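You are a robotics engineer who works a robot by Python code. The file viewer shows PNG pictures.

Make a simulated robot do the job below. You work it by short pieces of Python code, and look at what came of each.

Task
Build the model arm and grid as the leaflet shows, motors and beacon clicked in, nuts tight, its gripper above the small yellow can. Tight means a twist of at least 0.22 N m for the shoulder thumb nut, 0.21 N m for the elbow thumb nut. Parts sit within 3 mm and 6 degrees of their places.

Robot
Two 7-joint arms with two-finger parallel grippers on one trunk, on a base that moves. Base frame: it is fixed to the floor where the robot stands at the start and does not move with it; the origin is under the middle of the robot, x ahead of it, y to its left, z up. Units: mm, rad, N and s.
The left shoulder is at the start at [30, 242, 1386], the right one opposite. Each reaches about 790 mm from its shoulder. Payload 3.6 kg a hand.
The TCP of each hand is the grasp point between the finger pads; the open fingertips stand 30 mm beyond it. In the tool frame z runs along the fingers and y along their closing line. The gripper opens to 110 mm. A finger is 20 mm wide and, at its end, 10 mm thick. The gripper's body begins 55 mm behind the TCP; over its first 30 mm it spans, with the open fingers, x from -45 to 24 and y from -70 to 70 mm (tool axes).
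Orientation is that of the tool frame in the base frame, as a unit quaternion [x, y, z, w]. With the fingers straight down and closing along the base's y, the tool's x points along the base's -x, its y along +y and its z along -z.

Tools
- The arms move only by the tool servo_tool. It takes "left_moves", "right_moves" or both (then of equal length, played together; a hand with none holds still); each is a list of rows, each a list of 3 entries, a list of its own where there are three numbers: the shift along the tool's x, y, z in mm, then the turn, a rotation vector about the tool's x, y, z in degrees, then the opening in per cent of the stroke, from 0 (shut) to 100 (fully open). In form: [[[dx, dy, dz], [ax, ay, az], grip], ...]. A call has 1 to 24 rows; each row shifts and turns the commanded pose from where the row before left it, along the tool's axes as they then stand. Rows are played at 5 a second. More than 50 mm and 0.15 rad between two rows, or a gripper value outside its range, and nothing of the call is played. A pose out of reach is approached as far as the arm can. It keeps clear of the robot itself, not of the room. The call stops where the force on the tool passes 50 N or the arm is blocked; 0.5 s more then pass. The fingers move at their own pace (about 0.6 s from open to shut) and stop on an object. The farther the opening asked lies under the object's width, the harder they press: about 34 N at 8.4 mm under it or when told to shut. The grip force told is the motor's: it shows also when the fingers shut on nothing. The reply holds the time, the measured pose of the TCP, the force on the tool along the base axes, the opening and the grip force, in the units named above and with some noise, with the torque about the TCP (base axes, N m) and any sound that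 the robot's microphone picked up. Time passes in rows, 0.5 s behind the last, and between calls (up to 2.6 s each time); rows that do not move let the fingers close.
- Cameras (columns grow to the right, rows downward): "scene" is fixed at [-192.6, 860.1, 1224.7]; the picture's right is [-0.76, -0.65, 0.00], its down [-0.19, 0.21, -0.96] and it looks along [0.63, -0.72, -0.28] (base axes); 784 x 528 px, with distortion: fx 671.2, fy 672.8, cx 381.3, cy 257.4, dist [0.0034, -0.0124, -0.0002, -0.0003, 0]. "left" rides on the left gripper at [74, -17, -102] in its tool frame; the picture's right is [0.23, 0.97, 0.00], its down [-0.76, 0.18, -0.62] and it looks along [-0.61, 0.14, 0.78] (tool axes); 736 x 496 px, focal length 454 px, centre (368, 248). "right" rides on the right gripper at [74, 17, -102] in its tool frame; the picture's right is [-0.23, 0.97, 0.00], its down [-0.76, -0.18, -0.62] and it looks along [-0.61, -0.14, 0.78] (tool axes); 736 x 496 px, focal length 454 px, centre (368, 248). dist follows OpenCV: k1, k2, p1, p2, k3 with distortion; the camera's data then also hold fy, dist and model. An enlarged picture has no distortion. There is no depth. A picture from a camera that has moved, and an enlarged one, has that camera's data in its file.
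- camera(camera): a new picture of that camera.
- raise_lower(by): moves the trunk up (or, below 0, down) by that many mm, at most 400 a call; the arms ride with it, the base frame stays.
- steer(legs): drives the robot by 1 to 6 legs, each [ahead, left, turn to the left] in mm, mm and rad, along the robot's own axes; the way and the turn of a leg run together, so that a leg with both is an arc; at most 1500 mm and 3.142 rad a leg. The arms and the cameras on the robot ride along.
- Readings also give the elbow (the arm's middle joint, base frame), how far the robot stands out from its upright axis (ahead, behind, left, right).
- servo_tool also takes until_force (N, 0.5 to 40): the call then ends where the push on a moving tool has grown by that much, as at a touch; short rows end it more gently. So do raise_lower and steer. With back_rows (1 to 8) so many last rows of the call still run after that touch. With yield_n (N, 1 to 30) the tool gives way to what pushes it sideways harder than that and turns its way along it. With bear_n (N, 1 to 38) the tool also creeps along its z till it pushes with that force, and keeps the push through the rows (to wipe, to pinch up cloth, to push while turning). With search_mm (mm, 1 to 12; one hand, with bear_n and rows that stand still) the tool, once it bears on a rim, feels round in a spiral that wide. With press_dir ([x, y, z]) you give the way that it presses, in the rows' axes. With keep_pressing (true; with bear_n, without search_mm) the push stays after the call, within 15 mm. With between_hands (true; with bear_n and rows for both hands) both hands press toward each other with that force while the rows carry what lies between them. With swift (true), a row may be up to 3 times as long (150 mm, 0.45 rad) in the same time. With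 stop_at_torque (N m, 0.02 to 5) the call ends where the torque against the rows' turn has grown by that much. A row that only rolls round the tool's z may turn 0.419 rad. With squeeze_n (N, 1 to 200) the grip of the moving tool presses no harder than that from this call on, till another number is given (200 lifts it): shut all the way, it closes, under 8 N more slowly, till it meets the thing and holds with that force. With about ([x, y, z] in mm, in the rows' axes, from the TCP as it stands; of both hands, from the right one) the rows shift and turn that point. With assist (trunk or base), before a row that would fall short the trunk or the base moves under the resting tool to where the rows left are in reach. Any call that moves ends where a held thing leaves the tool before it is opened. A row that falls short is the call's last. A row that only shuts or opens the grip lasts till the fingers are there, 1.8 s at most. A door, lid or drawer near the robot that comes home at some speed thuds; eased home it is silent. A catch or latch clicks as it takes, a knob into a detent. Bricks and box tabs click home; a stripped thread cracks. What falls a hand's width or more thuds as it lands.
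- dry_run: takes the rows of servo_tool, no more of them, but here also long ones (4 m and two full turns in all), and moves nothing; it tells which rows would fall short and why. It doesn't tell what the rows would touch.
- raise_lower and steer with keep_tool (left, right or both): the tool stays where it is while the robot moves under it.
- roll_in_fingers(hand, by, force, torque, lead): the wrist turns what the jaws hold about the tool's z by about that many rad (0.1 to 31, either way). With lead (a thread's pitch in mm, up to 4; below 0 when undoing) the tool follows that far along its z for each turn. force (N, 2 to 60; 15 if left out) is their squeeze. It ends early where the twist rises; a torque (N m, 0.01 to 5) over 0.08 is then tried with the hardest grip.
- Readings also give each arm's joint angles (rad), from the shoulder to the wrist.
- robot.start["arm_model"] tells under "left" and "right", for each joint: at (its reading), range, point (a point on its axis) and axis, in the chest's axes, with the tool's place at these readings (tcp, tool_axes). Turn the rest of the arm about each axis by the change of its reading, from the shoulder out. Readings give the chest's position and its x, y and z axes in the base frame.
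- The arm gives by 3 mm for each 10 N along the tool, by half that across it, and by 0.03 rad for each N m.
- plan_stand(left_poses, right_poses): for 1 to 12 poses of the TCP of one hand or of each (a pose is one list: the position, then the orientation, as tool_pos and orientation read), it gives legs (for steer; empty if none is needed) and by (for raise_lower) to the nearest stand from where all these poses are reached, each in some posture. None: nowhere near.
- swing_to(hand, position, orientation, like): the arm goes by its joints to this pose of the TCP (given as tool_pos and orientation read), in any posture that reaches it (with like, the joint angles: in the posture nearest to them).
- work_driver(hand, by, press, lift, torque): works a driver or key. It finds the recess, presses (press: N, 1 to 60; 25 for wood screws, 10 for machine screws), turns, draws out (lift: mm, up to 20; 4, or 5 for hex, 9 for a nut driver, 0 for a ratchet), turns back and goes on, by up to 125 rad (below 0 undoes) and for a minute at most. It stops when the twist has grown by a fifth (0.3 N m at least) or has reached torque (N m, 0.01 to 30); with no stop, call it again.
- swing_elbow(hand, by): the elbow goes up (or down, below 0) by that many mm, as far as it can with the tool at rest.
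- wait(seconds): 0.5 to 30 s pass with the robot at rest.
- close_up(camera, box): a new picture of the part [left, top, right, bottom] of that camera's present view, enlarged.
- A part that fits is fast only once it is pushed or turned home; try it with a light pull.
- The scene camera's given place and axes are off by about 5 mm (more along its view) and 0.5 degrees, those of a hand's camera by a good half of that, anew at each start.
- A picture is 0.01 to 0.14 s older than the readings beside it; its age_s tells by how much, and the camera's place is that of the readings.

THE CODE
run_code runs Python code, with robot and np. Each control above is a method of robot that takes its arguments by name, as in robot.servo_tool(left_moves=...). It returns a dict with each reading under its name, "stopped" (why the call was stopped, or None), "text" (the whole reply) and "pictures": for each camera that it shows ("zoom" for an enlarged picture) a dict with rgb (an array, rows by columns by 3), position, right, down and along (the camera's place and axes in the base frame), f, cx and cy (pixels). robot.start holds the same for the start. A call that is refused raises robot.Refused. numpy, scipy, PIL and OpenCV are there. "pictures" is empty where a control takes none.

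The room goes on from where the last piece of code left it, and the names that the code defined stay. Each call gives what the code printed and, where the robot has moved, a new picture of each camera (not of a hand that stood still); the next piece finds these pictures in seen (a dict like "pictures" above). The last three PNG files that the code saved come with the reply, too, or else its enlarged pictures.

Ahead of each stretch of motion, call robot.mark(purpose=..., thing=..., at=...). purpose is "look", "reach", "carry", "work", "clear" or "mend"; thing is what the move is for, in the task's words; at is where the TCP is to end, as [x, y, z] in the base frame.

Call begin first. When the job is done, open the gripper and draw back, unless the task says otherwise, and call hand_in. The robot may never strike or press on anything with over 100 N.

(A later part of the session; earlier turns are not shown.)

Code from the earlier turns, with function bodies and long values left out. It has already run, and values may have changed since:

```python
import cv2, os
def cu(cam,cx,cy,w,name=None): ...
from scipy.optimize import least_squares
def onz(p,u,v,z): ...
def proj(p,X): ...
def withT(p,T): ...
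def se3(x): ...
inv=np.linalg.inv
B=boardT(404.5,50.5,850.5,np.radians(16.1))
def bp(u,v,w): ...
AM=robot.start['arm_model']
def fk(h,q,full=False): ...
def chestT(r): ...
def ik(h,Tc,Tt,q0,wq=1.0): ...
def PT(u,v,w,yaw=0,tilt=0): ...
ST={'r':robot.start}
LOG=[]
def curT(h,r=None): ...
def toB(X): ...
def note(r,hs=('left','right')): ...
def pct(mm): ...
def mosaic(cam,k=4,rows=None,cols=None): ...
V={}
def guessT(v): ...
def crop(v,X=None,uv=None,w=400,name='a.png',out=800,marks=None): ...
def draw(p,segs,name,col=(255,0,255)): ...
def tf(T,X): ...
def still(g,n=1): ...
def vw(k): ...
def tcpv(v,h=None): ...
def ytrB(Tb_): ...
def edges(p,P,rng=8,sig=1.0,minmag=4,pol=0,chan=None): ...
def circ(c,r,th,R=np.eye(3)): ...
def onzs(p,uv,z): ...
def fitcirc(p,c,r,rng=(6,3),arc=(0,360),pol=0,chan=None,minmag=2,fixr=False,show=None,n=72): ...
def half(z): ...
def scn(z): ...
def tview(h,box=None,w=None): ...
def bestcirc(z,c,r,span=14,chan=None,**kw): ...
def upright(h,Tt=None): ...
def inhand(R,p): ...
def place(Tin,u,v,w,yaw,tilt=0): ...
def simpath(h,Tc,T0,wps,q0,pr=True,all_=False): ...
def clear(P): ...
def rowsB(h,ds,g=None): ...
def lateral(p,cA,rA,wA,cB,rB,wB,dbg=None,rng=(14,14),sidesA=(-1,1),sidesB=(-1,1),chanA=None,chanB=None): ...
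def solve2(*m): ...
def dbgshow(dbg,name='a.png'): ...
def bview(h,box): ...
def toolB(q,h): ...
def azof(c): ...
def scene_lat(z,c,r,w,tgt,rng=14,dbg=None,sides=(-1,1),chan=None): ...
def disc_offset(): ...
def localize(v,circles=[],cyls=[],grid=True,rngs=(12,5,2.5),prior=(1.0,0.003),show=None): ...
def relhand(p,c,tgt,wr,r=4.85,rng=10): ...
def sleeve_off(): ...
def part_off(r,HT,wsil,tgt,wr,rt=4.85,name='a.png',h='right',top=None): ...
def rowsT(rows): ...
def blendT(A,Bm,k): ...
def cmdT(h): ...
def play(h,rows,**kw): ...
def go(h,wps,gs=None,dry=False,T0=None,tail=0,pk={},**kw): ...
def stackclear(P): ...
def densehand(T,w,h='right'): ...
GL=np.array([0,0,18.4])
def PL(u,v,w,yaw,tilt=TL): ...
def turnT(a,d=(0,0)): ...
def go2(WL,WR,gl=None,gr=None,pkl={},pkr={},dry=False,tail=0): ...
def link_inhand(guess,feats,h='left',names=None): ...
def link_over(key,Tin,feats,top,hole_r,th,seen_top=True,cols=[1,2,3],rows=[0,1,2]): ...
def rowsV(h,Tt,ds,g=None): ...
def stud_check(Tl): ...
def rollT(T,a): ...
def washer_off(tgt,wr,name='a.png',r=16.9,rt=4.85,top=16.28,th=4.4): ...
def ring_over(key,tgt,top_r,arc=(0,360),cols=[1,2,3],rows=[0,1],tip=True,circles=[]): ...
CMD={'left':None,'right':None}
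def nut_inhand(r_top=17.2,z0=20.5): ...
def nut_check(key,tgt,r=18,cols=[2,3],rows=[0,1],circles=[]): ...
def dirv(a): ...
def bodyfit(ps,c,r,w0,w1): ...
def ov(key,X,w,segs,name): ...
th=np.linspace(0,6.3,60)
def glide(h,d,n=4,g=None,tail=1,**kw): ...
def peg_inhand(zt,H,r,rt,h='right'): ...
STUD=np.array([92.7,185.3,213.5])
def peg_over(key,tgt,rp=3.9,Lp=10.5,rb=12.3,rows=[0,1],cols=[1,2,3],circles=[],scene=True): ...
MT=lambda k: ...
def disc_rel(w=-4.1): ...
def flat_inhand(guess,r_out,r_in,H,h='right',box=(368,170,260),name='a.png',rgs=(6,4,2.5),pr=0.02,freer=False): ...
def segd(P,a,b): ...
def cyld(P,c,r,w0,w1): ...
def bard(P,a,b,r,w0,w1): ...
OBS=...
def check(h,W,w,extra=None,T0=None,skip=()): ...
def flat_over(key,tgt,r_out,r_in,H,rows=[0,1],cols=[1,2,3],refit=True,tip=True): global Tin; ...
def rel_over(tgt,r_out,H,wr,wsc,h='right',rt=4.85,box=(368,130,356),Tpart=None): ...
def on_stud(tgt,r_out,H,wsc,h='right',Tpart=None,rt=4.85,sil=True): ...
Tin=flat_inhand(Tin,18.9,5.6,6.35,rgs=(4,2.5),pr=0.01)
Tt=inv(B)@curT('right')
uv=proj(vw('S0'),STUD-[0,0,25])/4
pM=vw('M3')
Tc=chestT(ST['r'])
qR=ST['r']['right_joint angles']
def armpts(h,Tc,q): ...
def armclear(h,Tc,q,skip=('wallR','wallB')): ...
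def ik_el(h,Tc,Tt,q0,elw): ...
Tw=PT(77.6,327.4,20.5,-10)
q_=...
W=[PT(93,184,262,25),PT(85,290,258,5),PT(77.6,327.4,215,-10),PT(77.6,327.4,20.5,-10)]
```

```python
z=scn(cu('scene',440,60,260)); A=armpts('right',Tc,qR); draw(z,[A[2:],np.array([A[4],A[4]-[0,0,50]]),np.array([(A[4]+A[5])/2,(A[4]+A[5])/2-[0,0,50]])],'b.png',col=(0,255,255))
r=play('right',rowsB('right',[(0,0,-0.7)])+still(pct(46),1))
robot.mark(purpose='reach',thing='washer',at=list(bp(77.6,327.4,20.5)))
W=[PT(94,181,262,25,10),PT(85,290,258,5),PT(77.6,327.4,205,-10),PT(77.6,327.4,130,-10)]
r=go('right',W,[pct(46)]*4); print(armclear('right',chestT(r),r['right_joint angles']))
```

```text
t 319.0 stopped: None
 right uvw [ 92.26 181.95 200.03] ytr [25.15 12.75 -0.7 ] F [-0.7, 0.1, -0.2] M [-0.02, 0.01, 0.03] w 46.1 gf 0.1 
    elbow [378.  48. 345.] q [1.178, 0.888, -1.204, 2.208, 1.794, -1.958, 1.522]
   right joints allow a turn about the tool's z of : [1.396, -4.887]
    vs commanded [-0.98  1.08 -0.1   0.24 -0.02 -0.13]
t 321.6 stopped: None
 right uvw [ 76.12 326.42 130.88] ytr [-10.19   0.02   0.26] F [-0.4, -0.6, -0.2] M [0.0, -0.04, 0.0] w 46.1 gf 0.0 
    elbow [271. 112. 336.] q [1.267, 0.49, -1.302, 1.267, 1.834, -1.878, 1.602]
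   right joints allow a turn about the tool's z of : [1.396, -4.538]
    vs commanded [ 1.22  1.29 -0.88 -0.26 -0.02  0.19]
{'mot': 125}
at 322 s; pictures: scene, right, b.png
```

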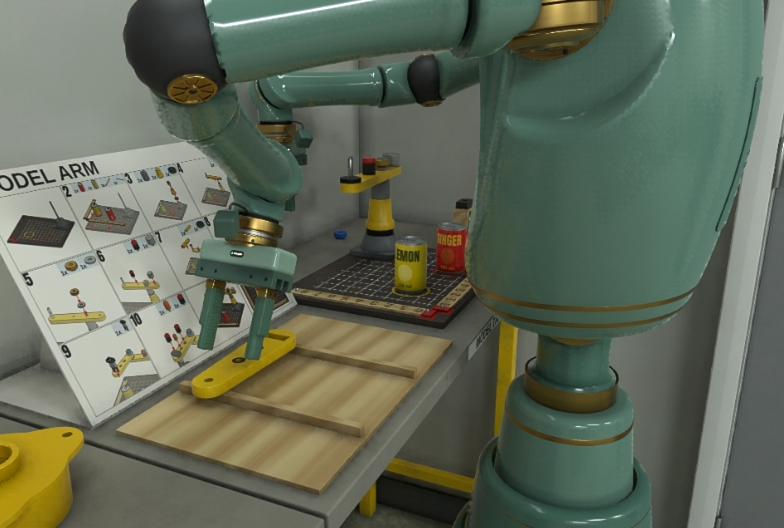

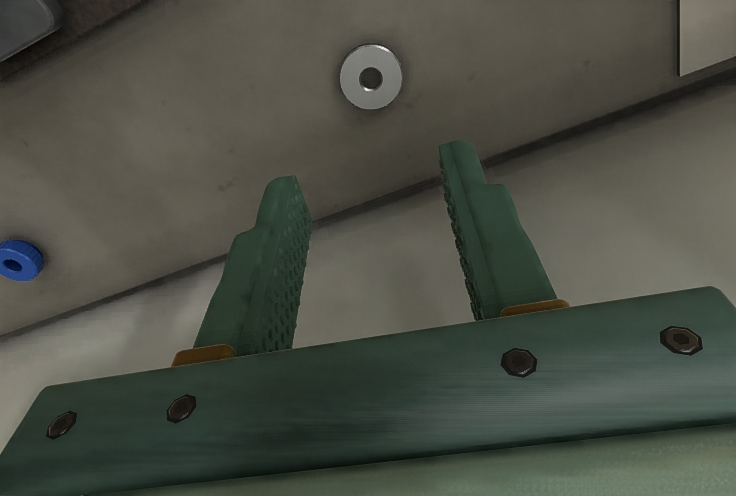

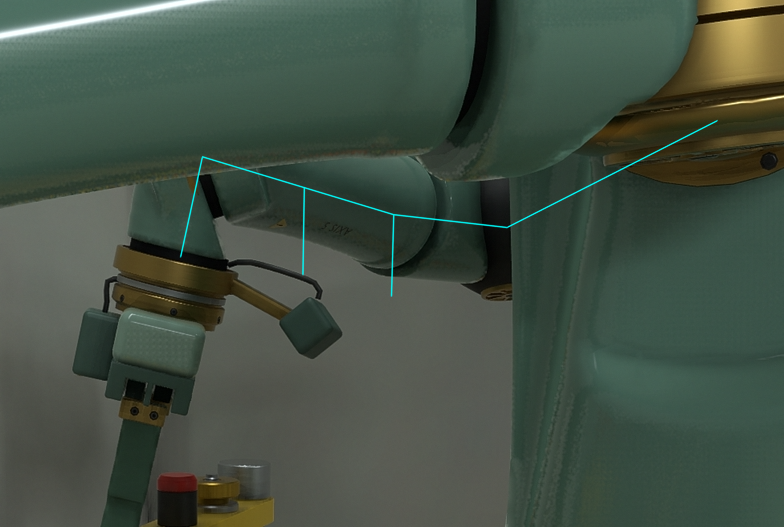

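```python
r=robot.swing_elbow(hand='right',by=45); note(r,('right',)); CMD['right']=None
q=bview('right',(368,100,200)); Tt=toolB(q,'right'); f=bestcirc(q,(77.6,327.4,-7.6),16.15,span=30); print(f,Tt[:3,3])
d=f[0][:2]-Tt[:2,3]
r=glide('right',(d[0],d[1],34-Tt[2,3]),n=5); print(armclear('right',chestT(r),r['right_joint angles']))
def wash_rel():
    q=bview('right',(368,160,260)); Tt=toolB(q,'right'); sh=[]; f=bestcirc(q,(77.6,327.4,-7.6),16.15,span=30,show=sh); g=fitcirc(q,f[0],6.0,(6,3),show=sh)
    draw(q,[circ(s_[1],s_[2],th) for s_ in sh],'a.png',col=(0,255,255)); print('rim',f,'hole',g,'tcp',Tt[:3,3],ytrB(Tt)); return Tt,f
Tt,f=wash_rel()
```

```text
t 322.5 stopped: None
 right uvw [ 76.22 326.39 130.68] ytr [-10.19   0.13   0.26] F [0.3, -0.8, 0.4] M [0.0, 0.01, 0.02] w 46.1 gf 0.1 
    elbow [277. 121. 374.] q [1.44, 0.511, -1.599, 1.274, 1.941, -1.67, 1.548]
(array([ 75.48, 327.54,  -7.6 ]), np.float64(16.254037065860953), np.float64(0.07595181296059679), 70) [ 76.32 326.5  131.26]
t 323.9 stopped: None
 right uvw [ 75.42 328.92  31.88] ytr [-10.19  -0.09   0.27] F [0.0, 0.0, -0.1] M [-0.02, 0.0, -0.01] w 46.1 gf 0.0 
    elbow [243. 115. 320.] q [1.255, 0.403, -1.587, 1.035, 1.772, -1.477, 1.367]
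   right joints allow a turn about the tool's z of : [1.571, -4.363]
    vs commanded [-1.47  0.22  1.54 -0.01  0.23  0.  ]
{'link': 99, 'mot': 73, 'cw': 122, 'nut': 94, 'stud': 93, 'col': 121}
rim (array([ 76.33, 327.71,  -7.6 ]), np.float64(16.23720582445323), np.float64(0.1278573457224086), 72) hole (array([ 76.15, 327.27,  -7.6 ]), np.float64(5.446390222830096), np.float64(0.04761694714578994), 63) tcp [ 76.22 329.33  31.6 ] [-10.29  -0.16   0.21]
at 324 s; pictures: scene, right, a.png
```

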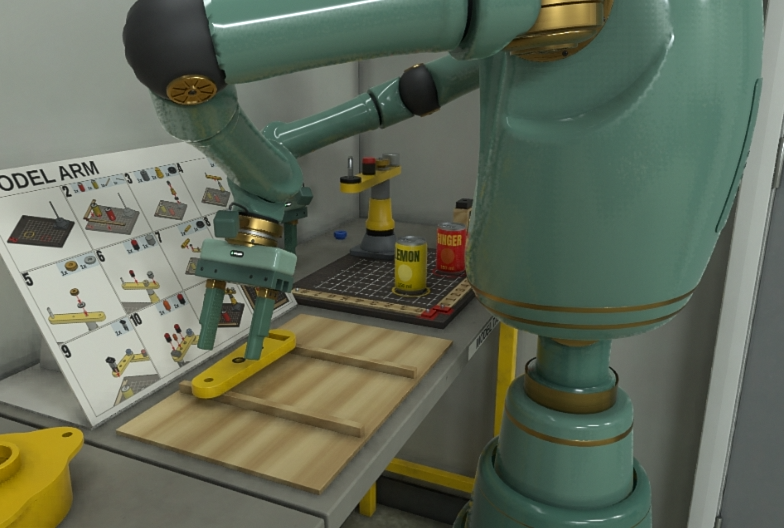

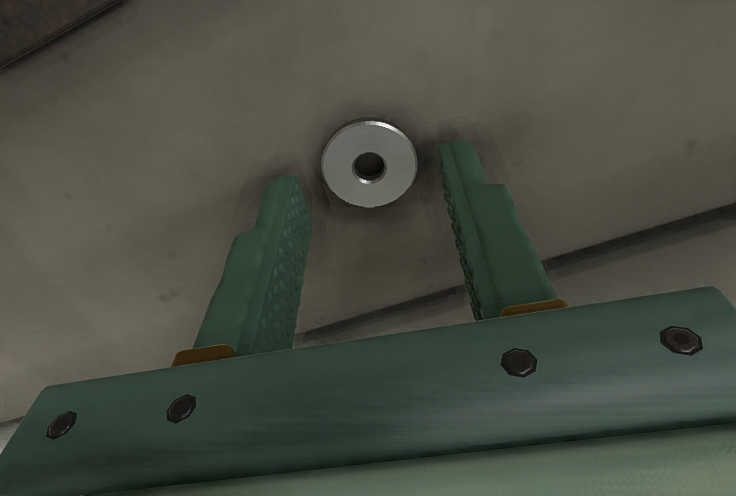

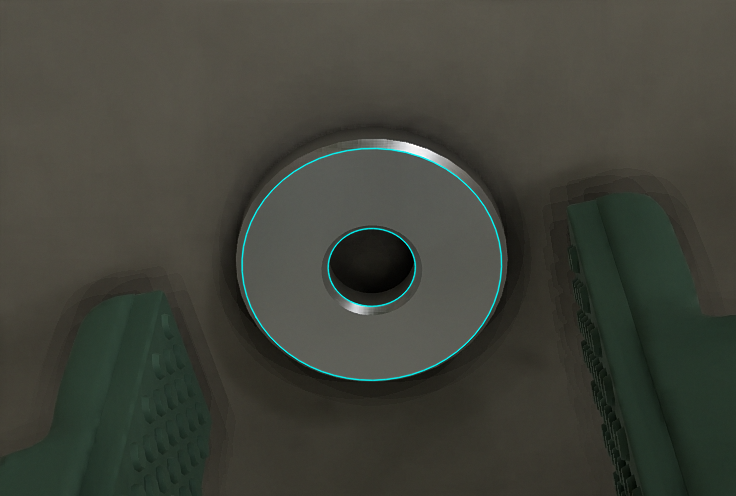

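```python
r=play('right',rowsB('right',[(0.1,-0.8,-3.5),(0,-0.7,-3.5),(0,0,-2),(0,0,-1.2),(0,0,-0.8)],pct(42)),until_force=3)
Tt,f=wash_rel(); q=tview('right',(368,160,260))
for zz_ in (27,28,29,30): print(zz_,fitcirc(q,(0,0,zz_),16.28,(12,5,3))[:3])
```

```text
t 325.2 stopped: None
 right uvw [ 76.3  328.77  21.98] ytr [-10.19  -0.09   0.27] F [0.0, 0.4, 0.5] M [0.04, 0.01, -0.01] w 42.2 gf 0.0 
    elbow [244. 113. 313.] q [1.237, 0.394, -1.587, 1.018, 1.756, -1.457, 1.351]
   right joints allow a turn about the tool's z of : [1.745, -4.363]
    vs commanded [-2.54 -0.36  0.05 -0.01  0.17  0.  ]
rim (array([ 76.2 , 328.28,  -7.6 ]), np.float64(16.238821103326238), np.float64(0.19010583292279135), 70) hole (array([ 76.2 , 328.46,  -7.6 ]), np.float64(6.124342184593896), np.float64(0.4205927776518626), 60) tcp [ 76.4  328.22  21.93] [-10.2   -0.11   0.32]
27 (array([ 1.41,  0.36, 27.  ]), np.float64(15.948808316060267), np.float64(0.22320485310644345))
28 (array([ 1.39,  0.37, 28.  ]), np.float64(16.71369586600214), np.float64(0.28809427631736106))
29 (array([ 0.81,  0.24, 29.  ]), np.float64(16.840868157983667), np.float64(0.2882136155464786))
30 (array([ 0.23,  0.12, 30.  ]), np.float64(16.968036725505648), np.float64(0.28824032516912634))
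at 325 s; pictures: scene, right, a.png
```

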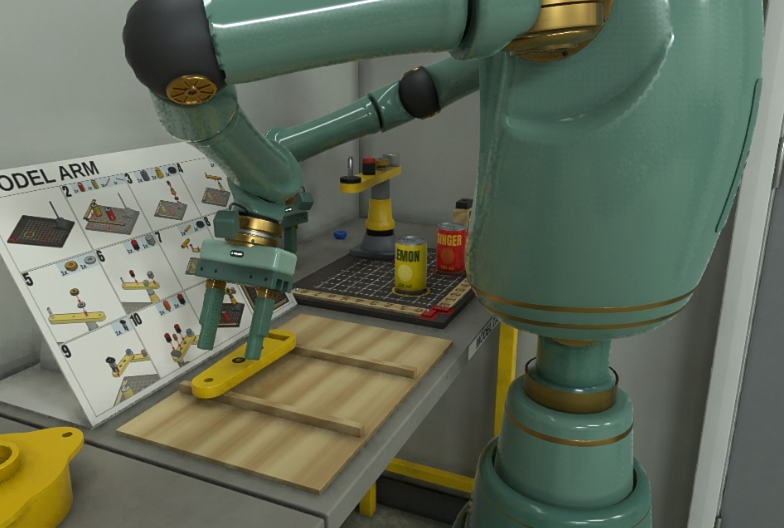

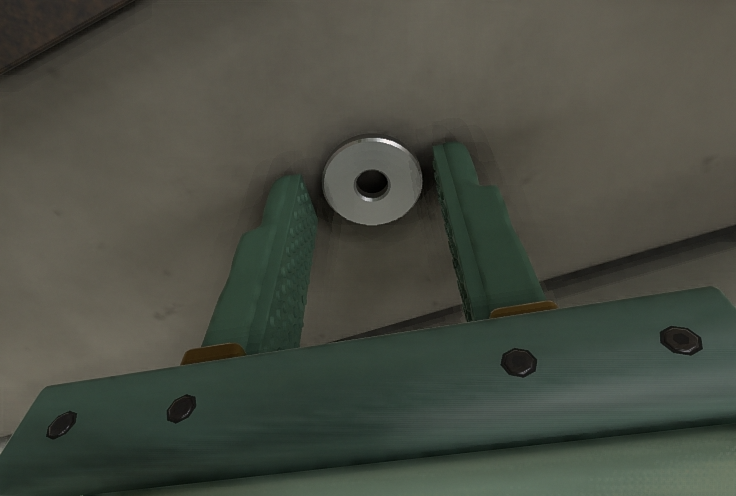

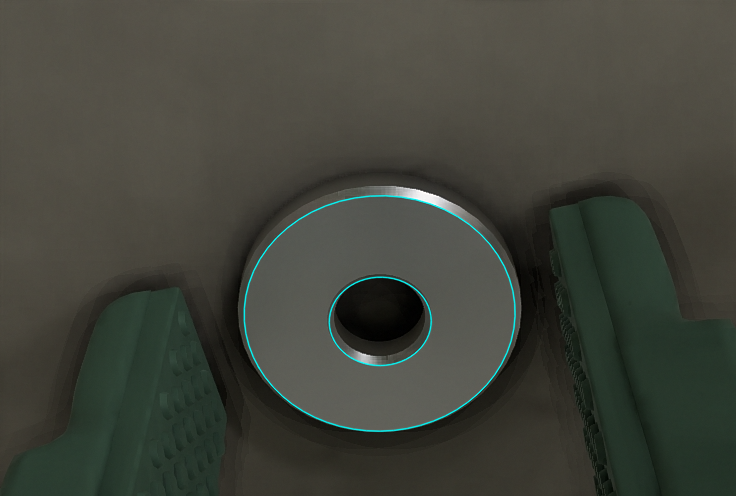

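```python
r=play('right',rowsB('right',[(0,0,-0.8),(0,0,-0.7)]),until_force=3)
Tt,f=wash_rel(); Rup=upright('right')
r=play('right',still(pct(24),2))
robot.mark(purpose='carry',thing='washer',at=list(bp(230,270,280)))
r=play('right',rowsB('right',[(0,0,5),(0,0,15)]))
q=tview('right',(368,160,260)); f=bestcirc(q,(0,0,28.2),16.28,span=20); print(f); g=fitcirc(q,f[0],5.45,(6,3)); print(g)
draw(q,[circ(f[0],f[1],th),circ(g[0],g[1],th)],'a.png',col=(0,255,255))
```

```text
t 325.8 stopped: None
 right uvw [ 77.16 327.38  21.58] ytr [-10.19  -0.09   0.27] F [-0.5, -0.3, 0.6] M [0.01, 0.0, 0.01] w 42.2 gf 0.0 
    elbow [243. 111. 312.] q [1.236, 0.393, -1.585, 1.012, 1.756, -1.456, 1.347]
   right joints allow a turn about the tool's z of : [1.745, -4.363]
    vs commanded [-0.69 -1.35 -1.07 -0.01  0.13  0.  ]
rim (array([ 76.73, 327.46,  -7.6 ]), np.float64(16.223051000607335), np.float64(0.22830909982487801), 68) hole (array([ 76.75, 327.65,  -7.6 ]), np.float64(6.1184505759685495), np.float64(0.551406914449291), 59) tcp [ 76.96 327.89  21.15] [-10.17  -0.06   0.16]
t 326.9 stopped: None
 right uvw [ 77.54 327.27  21.08] ytr [-10.3   -0.21   0.16] F [-0.4, -0.1, 0.8] M [0.01, -0.01, 0.0] w 31.9 gf 33.2 
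    elbow [240. 110. 314.] q [1.236, 0.391, -1.585, 1.009, 1.756, -1.456, 1.346]
   left_mean force : [0.35, 0.0, 0.13]
   right_mean force : [-0.05, -0.16, 0.53]
   right joints allow a turn about the tool's z of : [1.745, -4.363]
    vs commanded [-0.48 -1.41 -0.3   0.1   0.22  0.11]
t 327.7 stopped: None
 right uvw [ 76.29 325.75  41.88] ytr [-10.19  -0.1    0.15] F [0.0, 0.6, -0.9] M [-0.01, 0.0, 0.02] w 31.9 gf 33.8 
    elbow [251. 112. 324.] q [1.269, 0.426, -1.583, 1.086, 1.78, -1.503, 1.401]
   right joints allow a turn about the tool's z of : [1.571, -4.363]
    vs commanded [ 1.3  -0.07 -1.02  0.08  0.05 -0.03]
(array([-0.06, -0.06, 28.2 ]), np.float64(16.29360115957368), np.float64(0.3151508431739809), 50)
(array([ 0.53,  0.04, 28.2 ]), np.float64(5.46133296570836), np.float64(0.10907882532616058), 67)
at 328 s; pictures: scene, right, a.png
```

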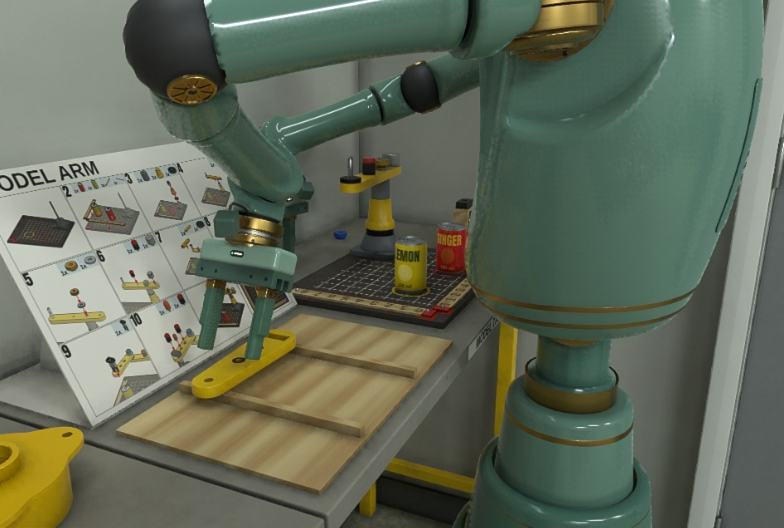

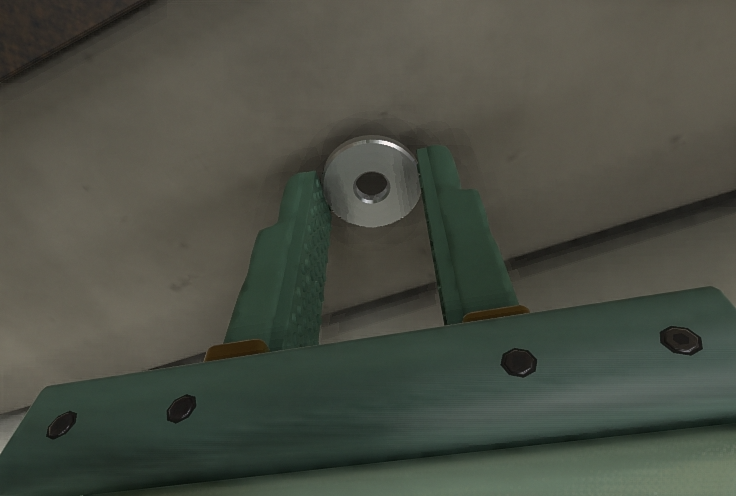

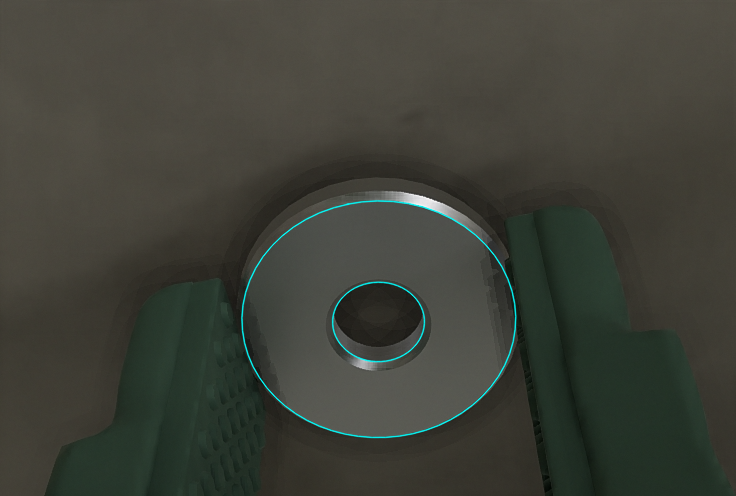

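```python
TinWB=inhand(Rup,[0,-0.05,28.15])
V['FA0']=mosaic('left',rows=[0,1,2],cols=[1,2]); V['FA0']['T']=guessT(V['FA0']); q=vw('FA0'); Tt=tcpv(V['FA0']); print('G',tf(Tt,GL),ytrB(Tt)); sh=[]
e0=bestcirc(q,(-393.7,120.9,20),5.33,span=30,show=sh); e1=bestcirc(q,(-335.1,121.6,20),8.25,span=30,show=sh); e1b=fitcirc(q,e1[0],4.4,(8,3),show=sh); e2=fitcirc(q,e1[0]+[40,0,0],7.26,(10,4),arc=(100,260),show=sh); end=fitcirc(q,e0[0],20,(10,4),arc=(95,265),show=sh)
for e in (e0,e1,e1b,e2,end): print(e)
for sg in (-1,1):
    P=np.c_[np.linspace(-385,-310,20),np.full(20,e1[0][1]+sg*20.3),np.full(20,20.)]; e,nn,ii=edges(q,P,14); X=onzs(q,e,20); print(sg,np.polyfit(X[:,0]+350,X[:,1],1))
q2=crop(V['FA0'],X=np.array([-355,121,20.]),w=2000,name=None,out=1100); draw(q2,[circ(s_[1],s_[2],th) for s_ in sh],'a.png',col=(0,255,255))
print('rail',[onz(q,x*4,y*4,4).round(1) for x,y in((440,80),(440,112),(300,45),(300,78))])
crop(V['L11'],X=np.array([-300,121,20.]),w=1700,name='b.png',out=1000);
```

```text
G [[-348.98  122.31   45.78]] [-89.75 -25.2    0.21]
(array([-393.04,  121.06,   20.  ]), np.float64(5.383759601282733), np.float64(0.38550898071661677), 51)
(array([-335.08,  121.05,   20.  ]), np.float64(8.310948306959212), np.float64(0.1908195040074488), 72)
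(array([-335.05,  121.05,   20.  ]), np.float64(4.387893822953386), np.float64(0.1386685820291175), 71)
(array([-295.09,  121.1 ,   20.  ]), np.float64(7.3166740864106625), np.float64(0.1342640220831824), 72)
(array([-391.92,  120.73,   20.  ]), np.float64(20.502698600061674), np.float64(1.012870923201416), 31)
-1 [ -0.03 100.25]
1 [  0.04 141.81]
rail [array([-393.3,  148. ,    4. ]), array([-381.9,  150.9,    4. ]), array([-393.8,   94.1,    4. ]), array([-382.6,   96. ,    4. ])]
at 328 s; pictures: a.png, b.png
```

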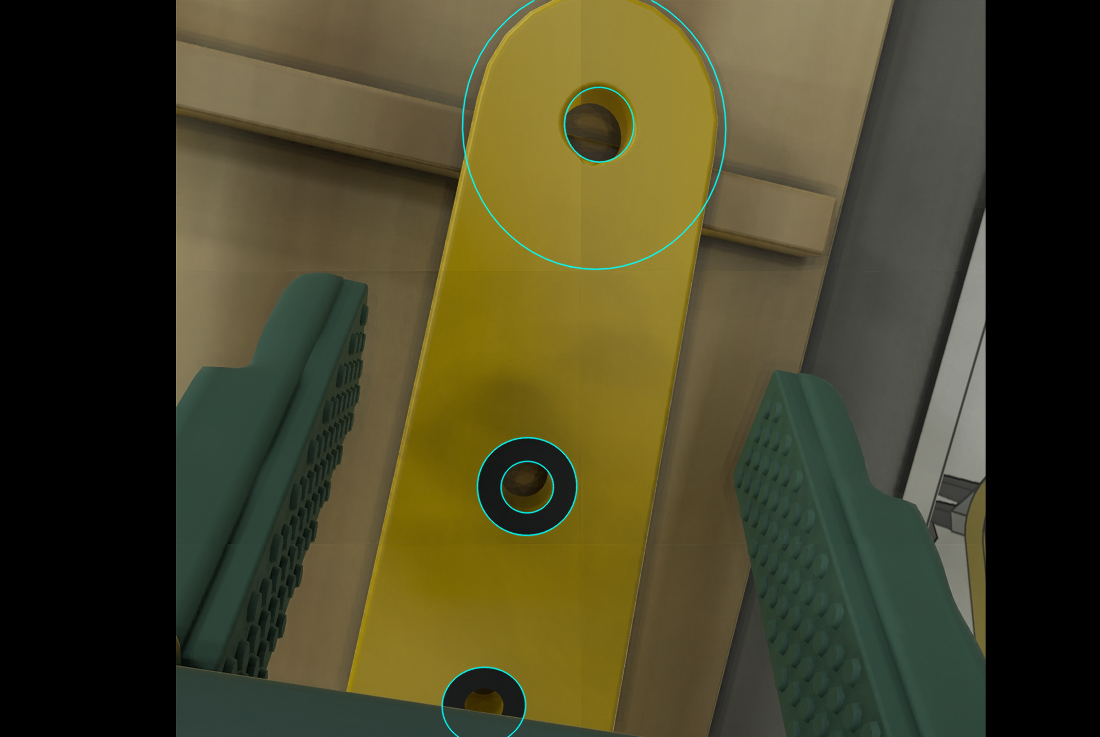

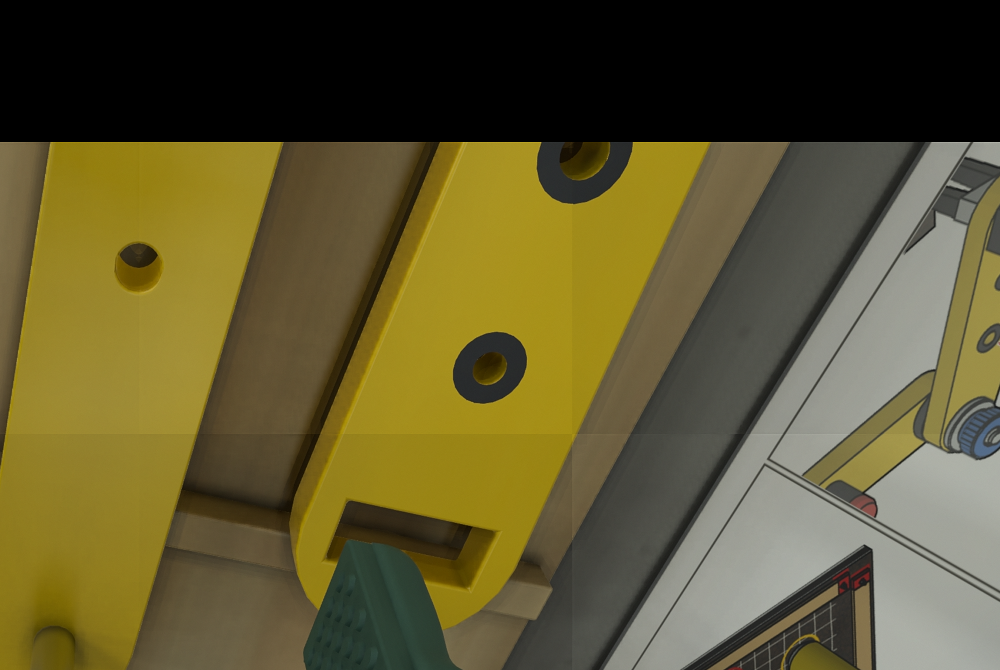

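```python
for l in LOG:
    if 'left_tool_pos' in l and 118<l['clock']<127: print(l['clock'],toB(l['left_tool_pos']),l['left_gripper_width'],l['left_force'])
z=scn(cu('scene',200,390,90)); 
for w_ in (-12,-6,-4,-2,4): pass
draw(z,[np.array([[-400,160,w_],[-376,160,w_]]) for w_ in (-12,-4,4)]+[np.array([[-393.5,170,4],[-393.5,60,4]]),np.array([[-393.5,170,-4],[-393.5,60,-4]])]+[circ((-393,121,w_),19,th) for w_ in(4,20)],'a.png',col=(0,255,255))
```

```text
121.6 [195.89 193.78 224.87] 39.8 [-0.9, -0.3, -2.6]
123.2 [198.52 193.55 214.97] 39.8 [0.7, 0.4, -0.6]
123.6 [197.34 193.05 215.27] 39.8 [0.8, 0.0, -2.2]
126.5 [194.97 193.52 193.88] 39.8 [-0.2, -0.1, -2.9]
at 328 s; pictures: a.png
```

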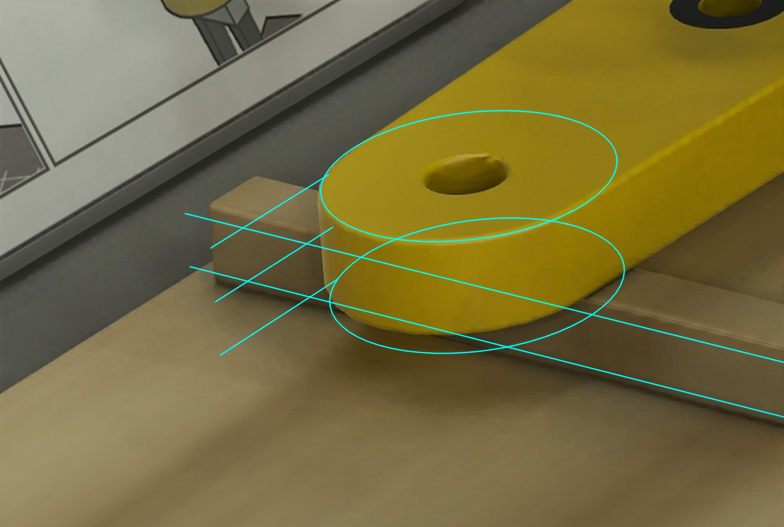

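```python
def shiftB(T,d): T=T.copy(); T[:3,3]+=B[:3,:3]@np.array(d,float); return T
WL=[shiftB(cmdT('left'),(0.9,-1.25,-31.6))]
WR=[PT(77,327,150,-10),PT(95,320,240,-3),PT(205,275,280,25)]
check('right',WR,33)
robot.mark(purpose='reach',thing='forearm link',at=WL[-1][:3,3].tolist())
r=go2(WL,WR,[pct(54)],None,tail=1)
FF=[((0,0,0),5.38),((-57.97,0,0),8.3),((-57.97,0,0),4.39),((-97.95,0,0),7.3)]
Tt=inv(B)@curT('left'); TF=np.eye(4); TF[:3,:3]=np.diag([-1,1,-1.]); TF[:3,3]=(-393.04,121.06,20)
TinF=link_inhand(inv(Tt)@TF,FF[:3]); print('G in link frame',tf(inv(TinF),GL),ytrB(TF@inv(TinF)))
```

```text
right {'link': 27, 'stud': 42, 'wallB': 25}
t 330.1 stopped: None
 left uvw [-341.32  119.79   30.76] ytr [-89.85 -25.28  -0.05] F [0.2, -0.2, 0.8] M [0.0, 0.01, 0.02] w 54.0 gf 0.1 
    elbow [-487.   36.  363.] q [1.44, 0.599, -2.1, 1.852, 1.611, -1.744, 0.326]
 right uvw [205.42 275.91 278.79] ytr [24.94  0.13 -0.02] F [0.5, -0.9, -0.9] M [0.0, -0.02, 0.02] w 31.9 gf 33.5 
    elbow [392.  53. 437.] q [1.665, 0.953, -1.482, 1.67, 2.286, -2.058, 1.065]
   left joints allow a turn about the tool's z of : [3.316, -2.618]
   right joints allow a turn about the tool's z of : [2.094, -4.538]
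in-hand change [ 0.52 -1.59 -0.7   0.    0.6  -0.13] 0.27
G in link frame [[-44.45   0.18   6.12]] [-89.98 -24.68  -0.05]
at 330 s; pictures: scene, right, left, a.png
```

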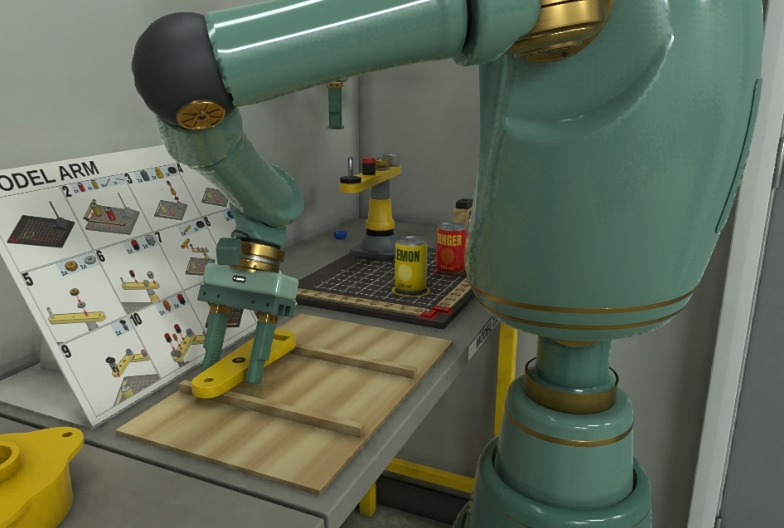

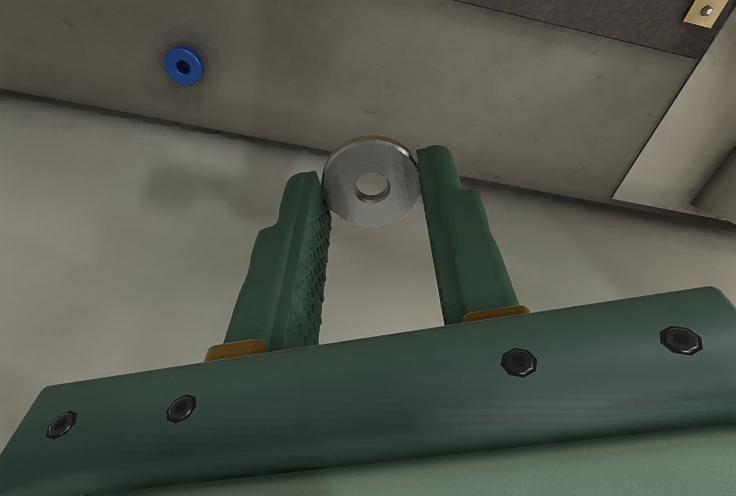

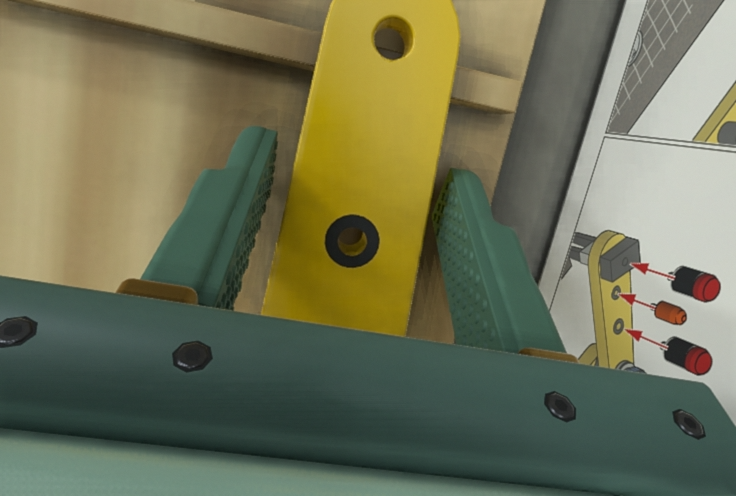

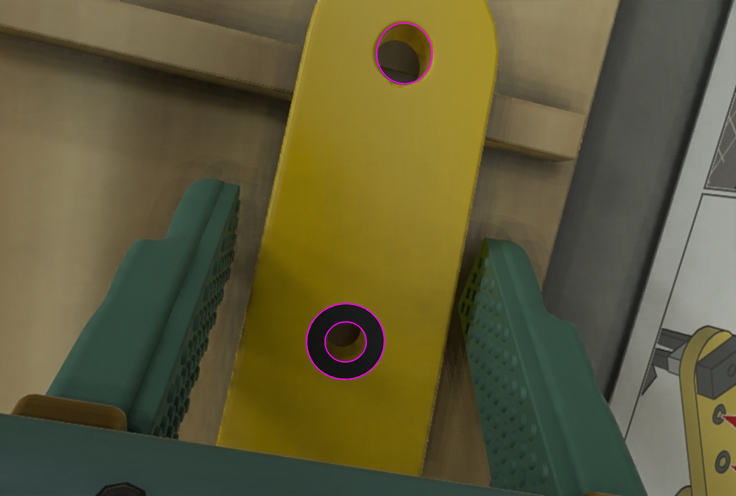

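```python
FF=[((0,0,0.5),5.38),((-57.97,0,-0.1),8.3),((-57.97,0,-0.1),4.39)]
G0=TinF.copy(); G0[:3,:3]=(inv(Tt)@TF)[:3,:3]; TinF0=link_inhand(G0,FF)
r=play('left',still(pct(31),2))
robot.mark(purpose='carry',thing='forearm link',at=PL(*(STUD[:2]+44.5*dirv(252.7)),240,-197.3)[:3,3].tolist())
r=play('left',rowsB('left',[(0,0,6),(0,0,16)]))
TinF=link_inhand(TinF0,FF); print(ytrB(inv(B)@curT('left')@TinF))
```

```text
in-hand change [ 0.02 -0.04 -0.45  0.    1.02 -0.15] 0.26
t 330.8 stopped: None
 left uvw [-341.3   120.2    30.56] ytr [-89.78 -25.22  -0.13] F [0.0, 0.4, 0.7] M [0.02, 0.06, -0.03] w 42.7 gf 34.0 
    elbow [-485.   36.  362.] q [1.438, 0.599, -2.098, 1.848, 1.613, -1.744, 0.325]
   left_mean force : [0.01, 0.28, 0.49]
   right_mean force : [-0.14, -0.11, -0.51]
   left joints allow a turn about the tool's z of : [3.316, -2.618]
    vs commanded [ 0.77  0.03 -0.21  0.18  0.12 -0.11]
t 331.7 stopped: None
 left uvw [-342.02  120.92   53.86] ytr [-89.85 -25.28  -0.05] F [-0.7, 0.0, -1.6] M [0.03, 0.02, 0.01] w 42.7 gf 34.7 
    elbow [-491.   33.  381.] q [1.494, 0.618, -2.096, 1.908, 1.667, -1.782, 0.347]
   left joints allow a turn about the tool's z of : [3.316, -2.618]
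    vs commanded [ 1.75  0.78 -1.05  0.03  0.14 -0.01]
in-hand change [ 0.01 -0.34 -0.51 -0.    0.14 -0.16] 0.23
[-89.69  -1.16   0.  ]
at 332 s; pictures: scene, left, a.png
```

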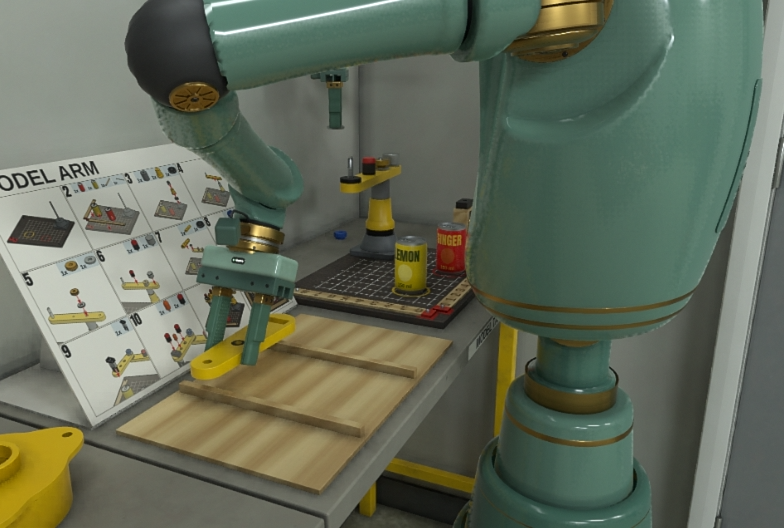

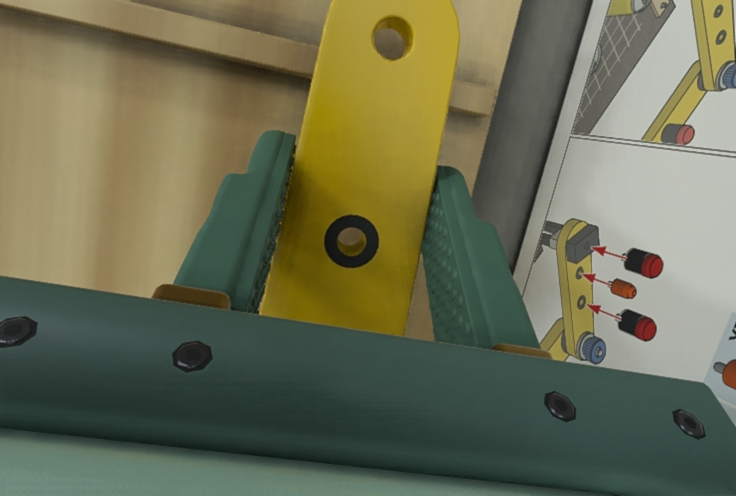

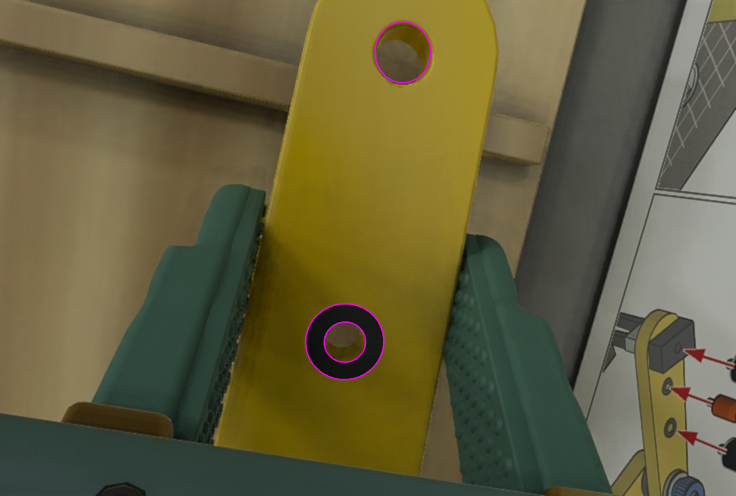

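```python
def fixF(T): 
    Tn=T@se3(np.r_[-58,0,0,0,0,0])@se3(np.r_[0,0,0,0,np.radians(-1.02),0])@se3(np.r_[58,0,0,0,0,0]); return Tn
TinFc=fixF(TinF); print(ytrB(inv(B)@curT('left')@TinFc),TinFc[:3,3],TinF[:3,3])
TH2=np.degrees(np.arctan2(50.83-STUD[1],50.7-STUD[0]))%360; YF=TH2-450; print(TH2,YF)
FP=np.array([[x,y,z] for x in np.linspace(-165,19,10) for y in(-24,0,24) for z in(0,14)])
W=[place(TinFc,-375,120,120,-92),place(TinFc,-190,135,235,-135),place(TinFc,20,172,258,-185),place(TinFc,*STUD[:2],250,YF),place(TinFc,*STUD[:2],233,YF)]
check('left',W,43,tf(TinFc,FP)); r=go('left',W,dry=True)
PR=tf(inv(B),densehand(curT('right'),32)); PLf=tf(inv(B),densehand(W[-1],43,'left')); print('hands apart',np.linalg.norm(PR[:,None]-PLf[None],axis=2).min())
```

```text
[-89.69  -0.14   0.  ] [42.94 -0.54 31.48] [43.37 -0.54 30.55]
252.65446714982676 -197.34553285017324
left {'link': 51, 'mot': 51, 'stud': 5, 'leaf': 55}
18 rows; every row is in reach
hands apart 71.50397356317075
at 332 s; pictures: scene
```

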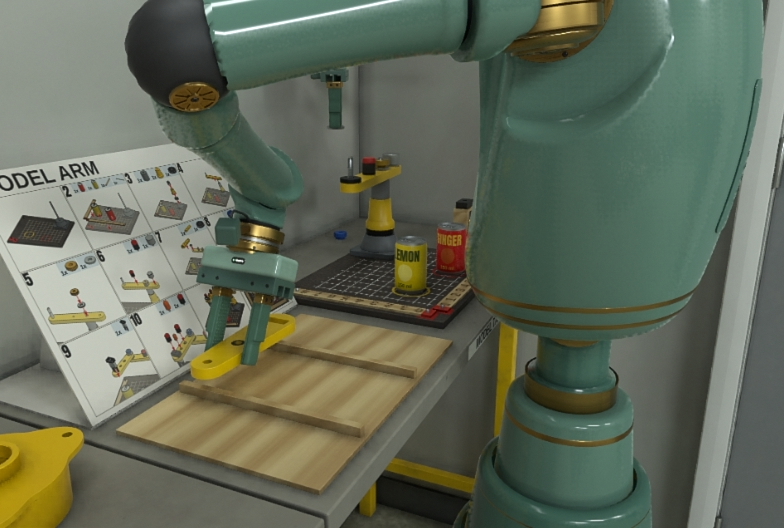

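```python
W[-1]=place(TinFc,*STUD[:2],234.5,YF); r=go('left',W,tail=1)
def fore_over(key,tip=True,span=25):
    global TinF,TinFc
    V[key]=mosaic('left',rows=[0,1,2],cols=[0,1,2,3]); v=V[key]; Tt=localize(v); TinF=link_inhand(TinF0@se3(np.r_[0,-0.34,-0.5,0,0,0]),FF); TinFc=fixF(TinF); Tl=Tt@TinFc
    bot=tf(Tl,[0,0,14])[0]; print('hole top',Tl[:3,3],'link ytr',ytrB(Tl),'bottom offset by grid',bot-STUD,'slot',tf(Tl,[-140,0,0])[0])
    z=half(withT(cu('left',*(proj(vw(key),Tl[:3,3])/4),123),v['T'])); sh=[]
    if tip:
        f=bestcirc(z,STUD,3.97,span=span,show=sh,fixr=True,minmag=5); print('stud top seen at',f[0],f[2:],'offset',bot-f[0])
    draw(z,[tf(Tl,circ((0,0,0.5),5.38,th)),tf(Tl,circ((0,0,13.5),5.38,th))]+[circ(s_[1],s_[2],th) for s_ in sh],'a.png',col=(0,255,255))
    uv=proj(vw('S0'),tf(Tl,[-60,0,10])[0])/4; zs=scn(cu('scene',uv[0],uv[1],130))
    draw(zs,[tf(Tl,circ((x,0,zz_),r_,th)) for x,r_ in((0,19),(-140,24)) for zz_ in(0,14)]+[circ(STUD,3.97,th)],'b.png',col=(0,255,255))
    return Tl
Tl=fore_over('FB1')
```

```text
t 335.9 stopped: None
 left uvw [ 78.04 133.8  244.03] ytr [162.29 -25.43  -0.09] F [-0.4, -0.4, -1.4] M [0.01, -0.02, -0.01] w 42.7 gf 34.2 
    elbow [-233.   87.  387.] q [1.482, -0.239, -1.496, 1.648, 1.651, -2.018, -1.037]
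   left joints allow a turn about the tool's z of : [1.92, -4.014]
    vs commanded [-1.47  0.95  0.12 -0.05  0.3   0.18]
grid pts 157 fix [ 0.58  0.48  0.39 -0.06  0.09  0.14] med 0.02 tcp [ 79.05 133.59 245.94] [162.38 -25.36  -0.08]
in-hand change [-0.27  0.39  0.87 -0.    0.    0.16] 0.13
hole top [ 94.61 183.23 234.99] link ytr [162.24  -0.08  -0.03] bottom offset by grid [ 1.91 -2.05  7.49] slot [ 51.92  49.9  234.8 ]
stud top seen at [ 92.61 185.44 213.5 ] (np.float64(0.32442501038855226), 31) offset [ 2.   -2.19  7.49]
at 336 s; pictures: scene, left, a.png, b.png
```

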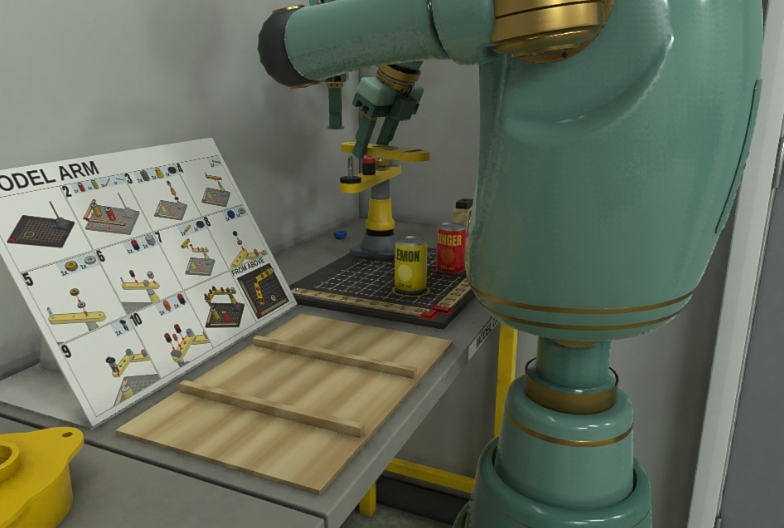

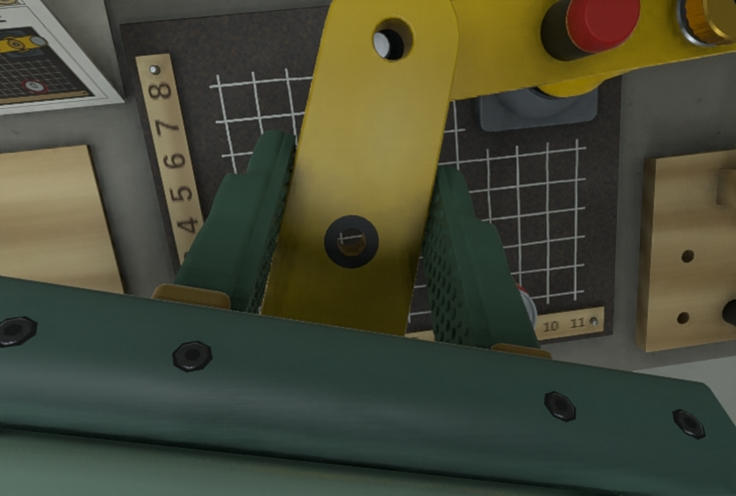

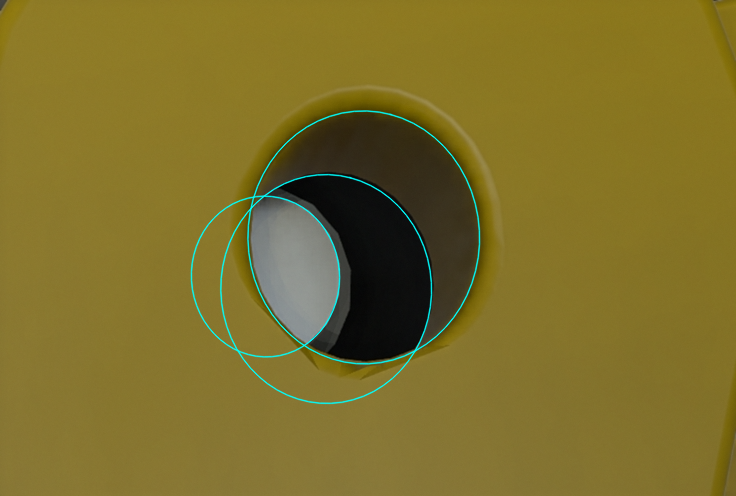

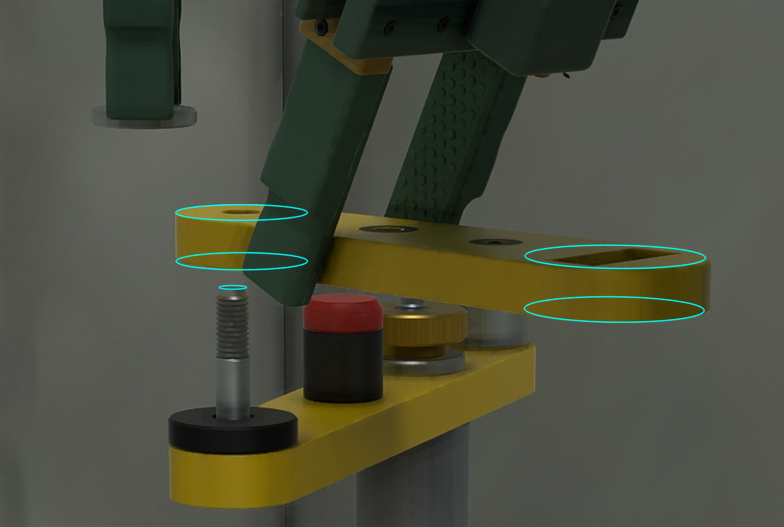

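```python
r=glide('left',(-1.8,1.9,-5.0),n=3)
Tl=fore_over('FB2')
```

```text
t 336.8 stopped: None
 left uvw [ 76.88 137.04 240.03] ytr [162.42 -25.3   -0.06] F [-0.6, 0.7, -0.7] M [0.02, -0.06, -0.01] w 42.7 gf 33.7 
    elbow [-236.   88.  383.] q [1.47, -0.232, -1.501, 1.646, 1.632, -2.007, -1.051]
   left joints allow a turn about the tool's z of : [1.92, -4.014]
    vs commanded [ 0.68  0.92 -0.18 -0.01  0.09  0.02]
grid pts 156 fix [ 0.21  0.13 -1.03 -0.06  0.13  0.01] med 0.02 tcp [ 76.69 136.52 240.6 ] [162.44 -25.35  -0.07]
in-hand change [-0.28  0.44  0.91 -0.    0.01  0.22] 0.15
hole top [ 92.26 186.15 229.61] link ytr [162.24  -0.08  -0.02] bottom offset by grid [-0.44  0.87  2.11] slot [ 49.55  52.83 229.42]
stud top seen at [ 92.6  185.41 213.5 ] (np.float64(0.3312612687236406), 37) offset [-0.34  0.76  2.11]
at 337 s; pictures: scene, left, a.png, b.png
```

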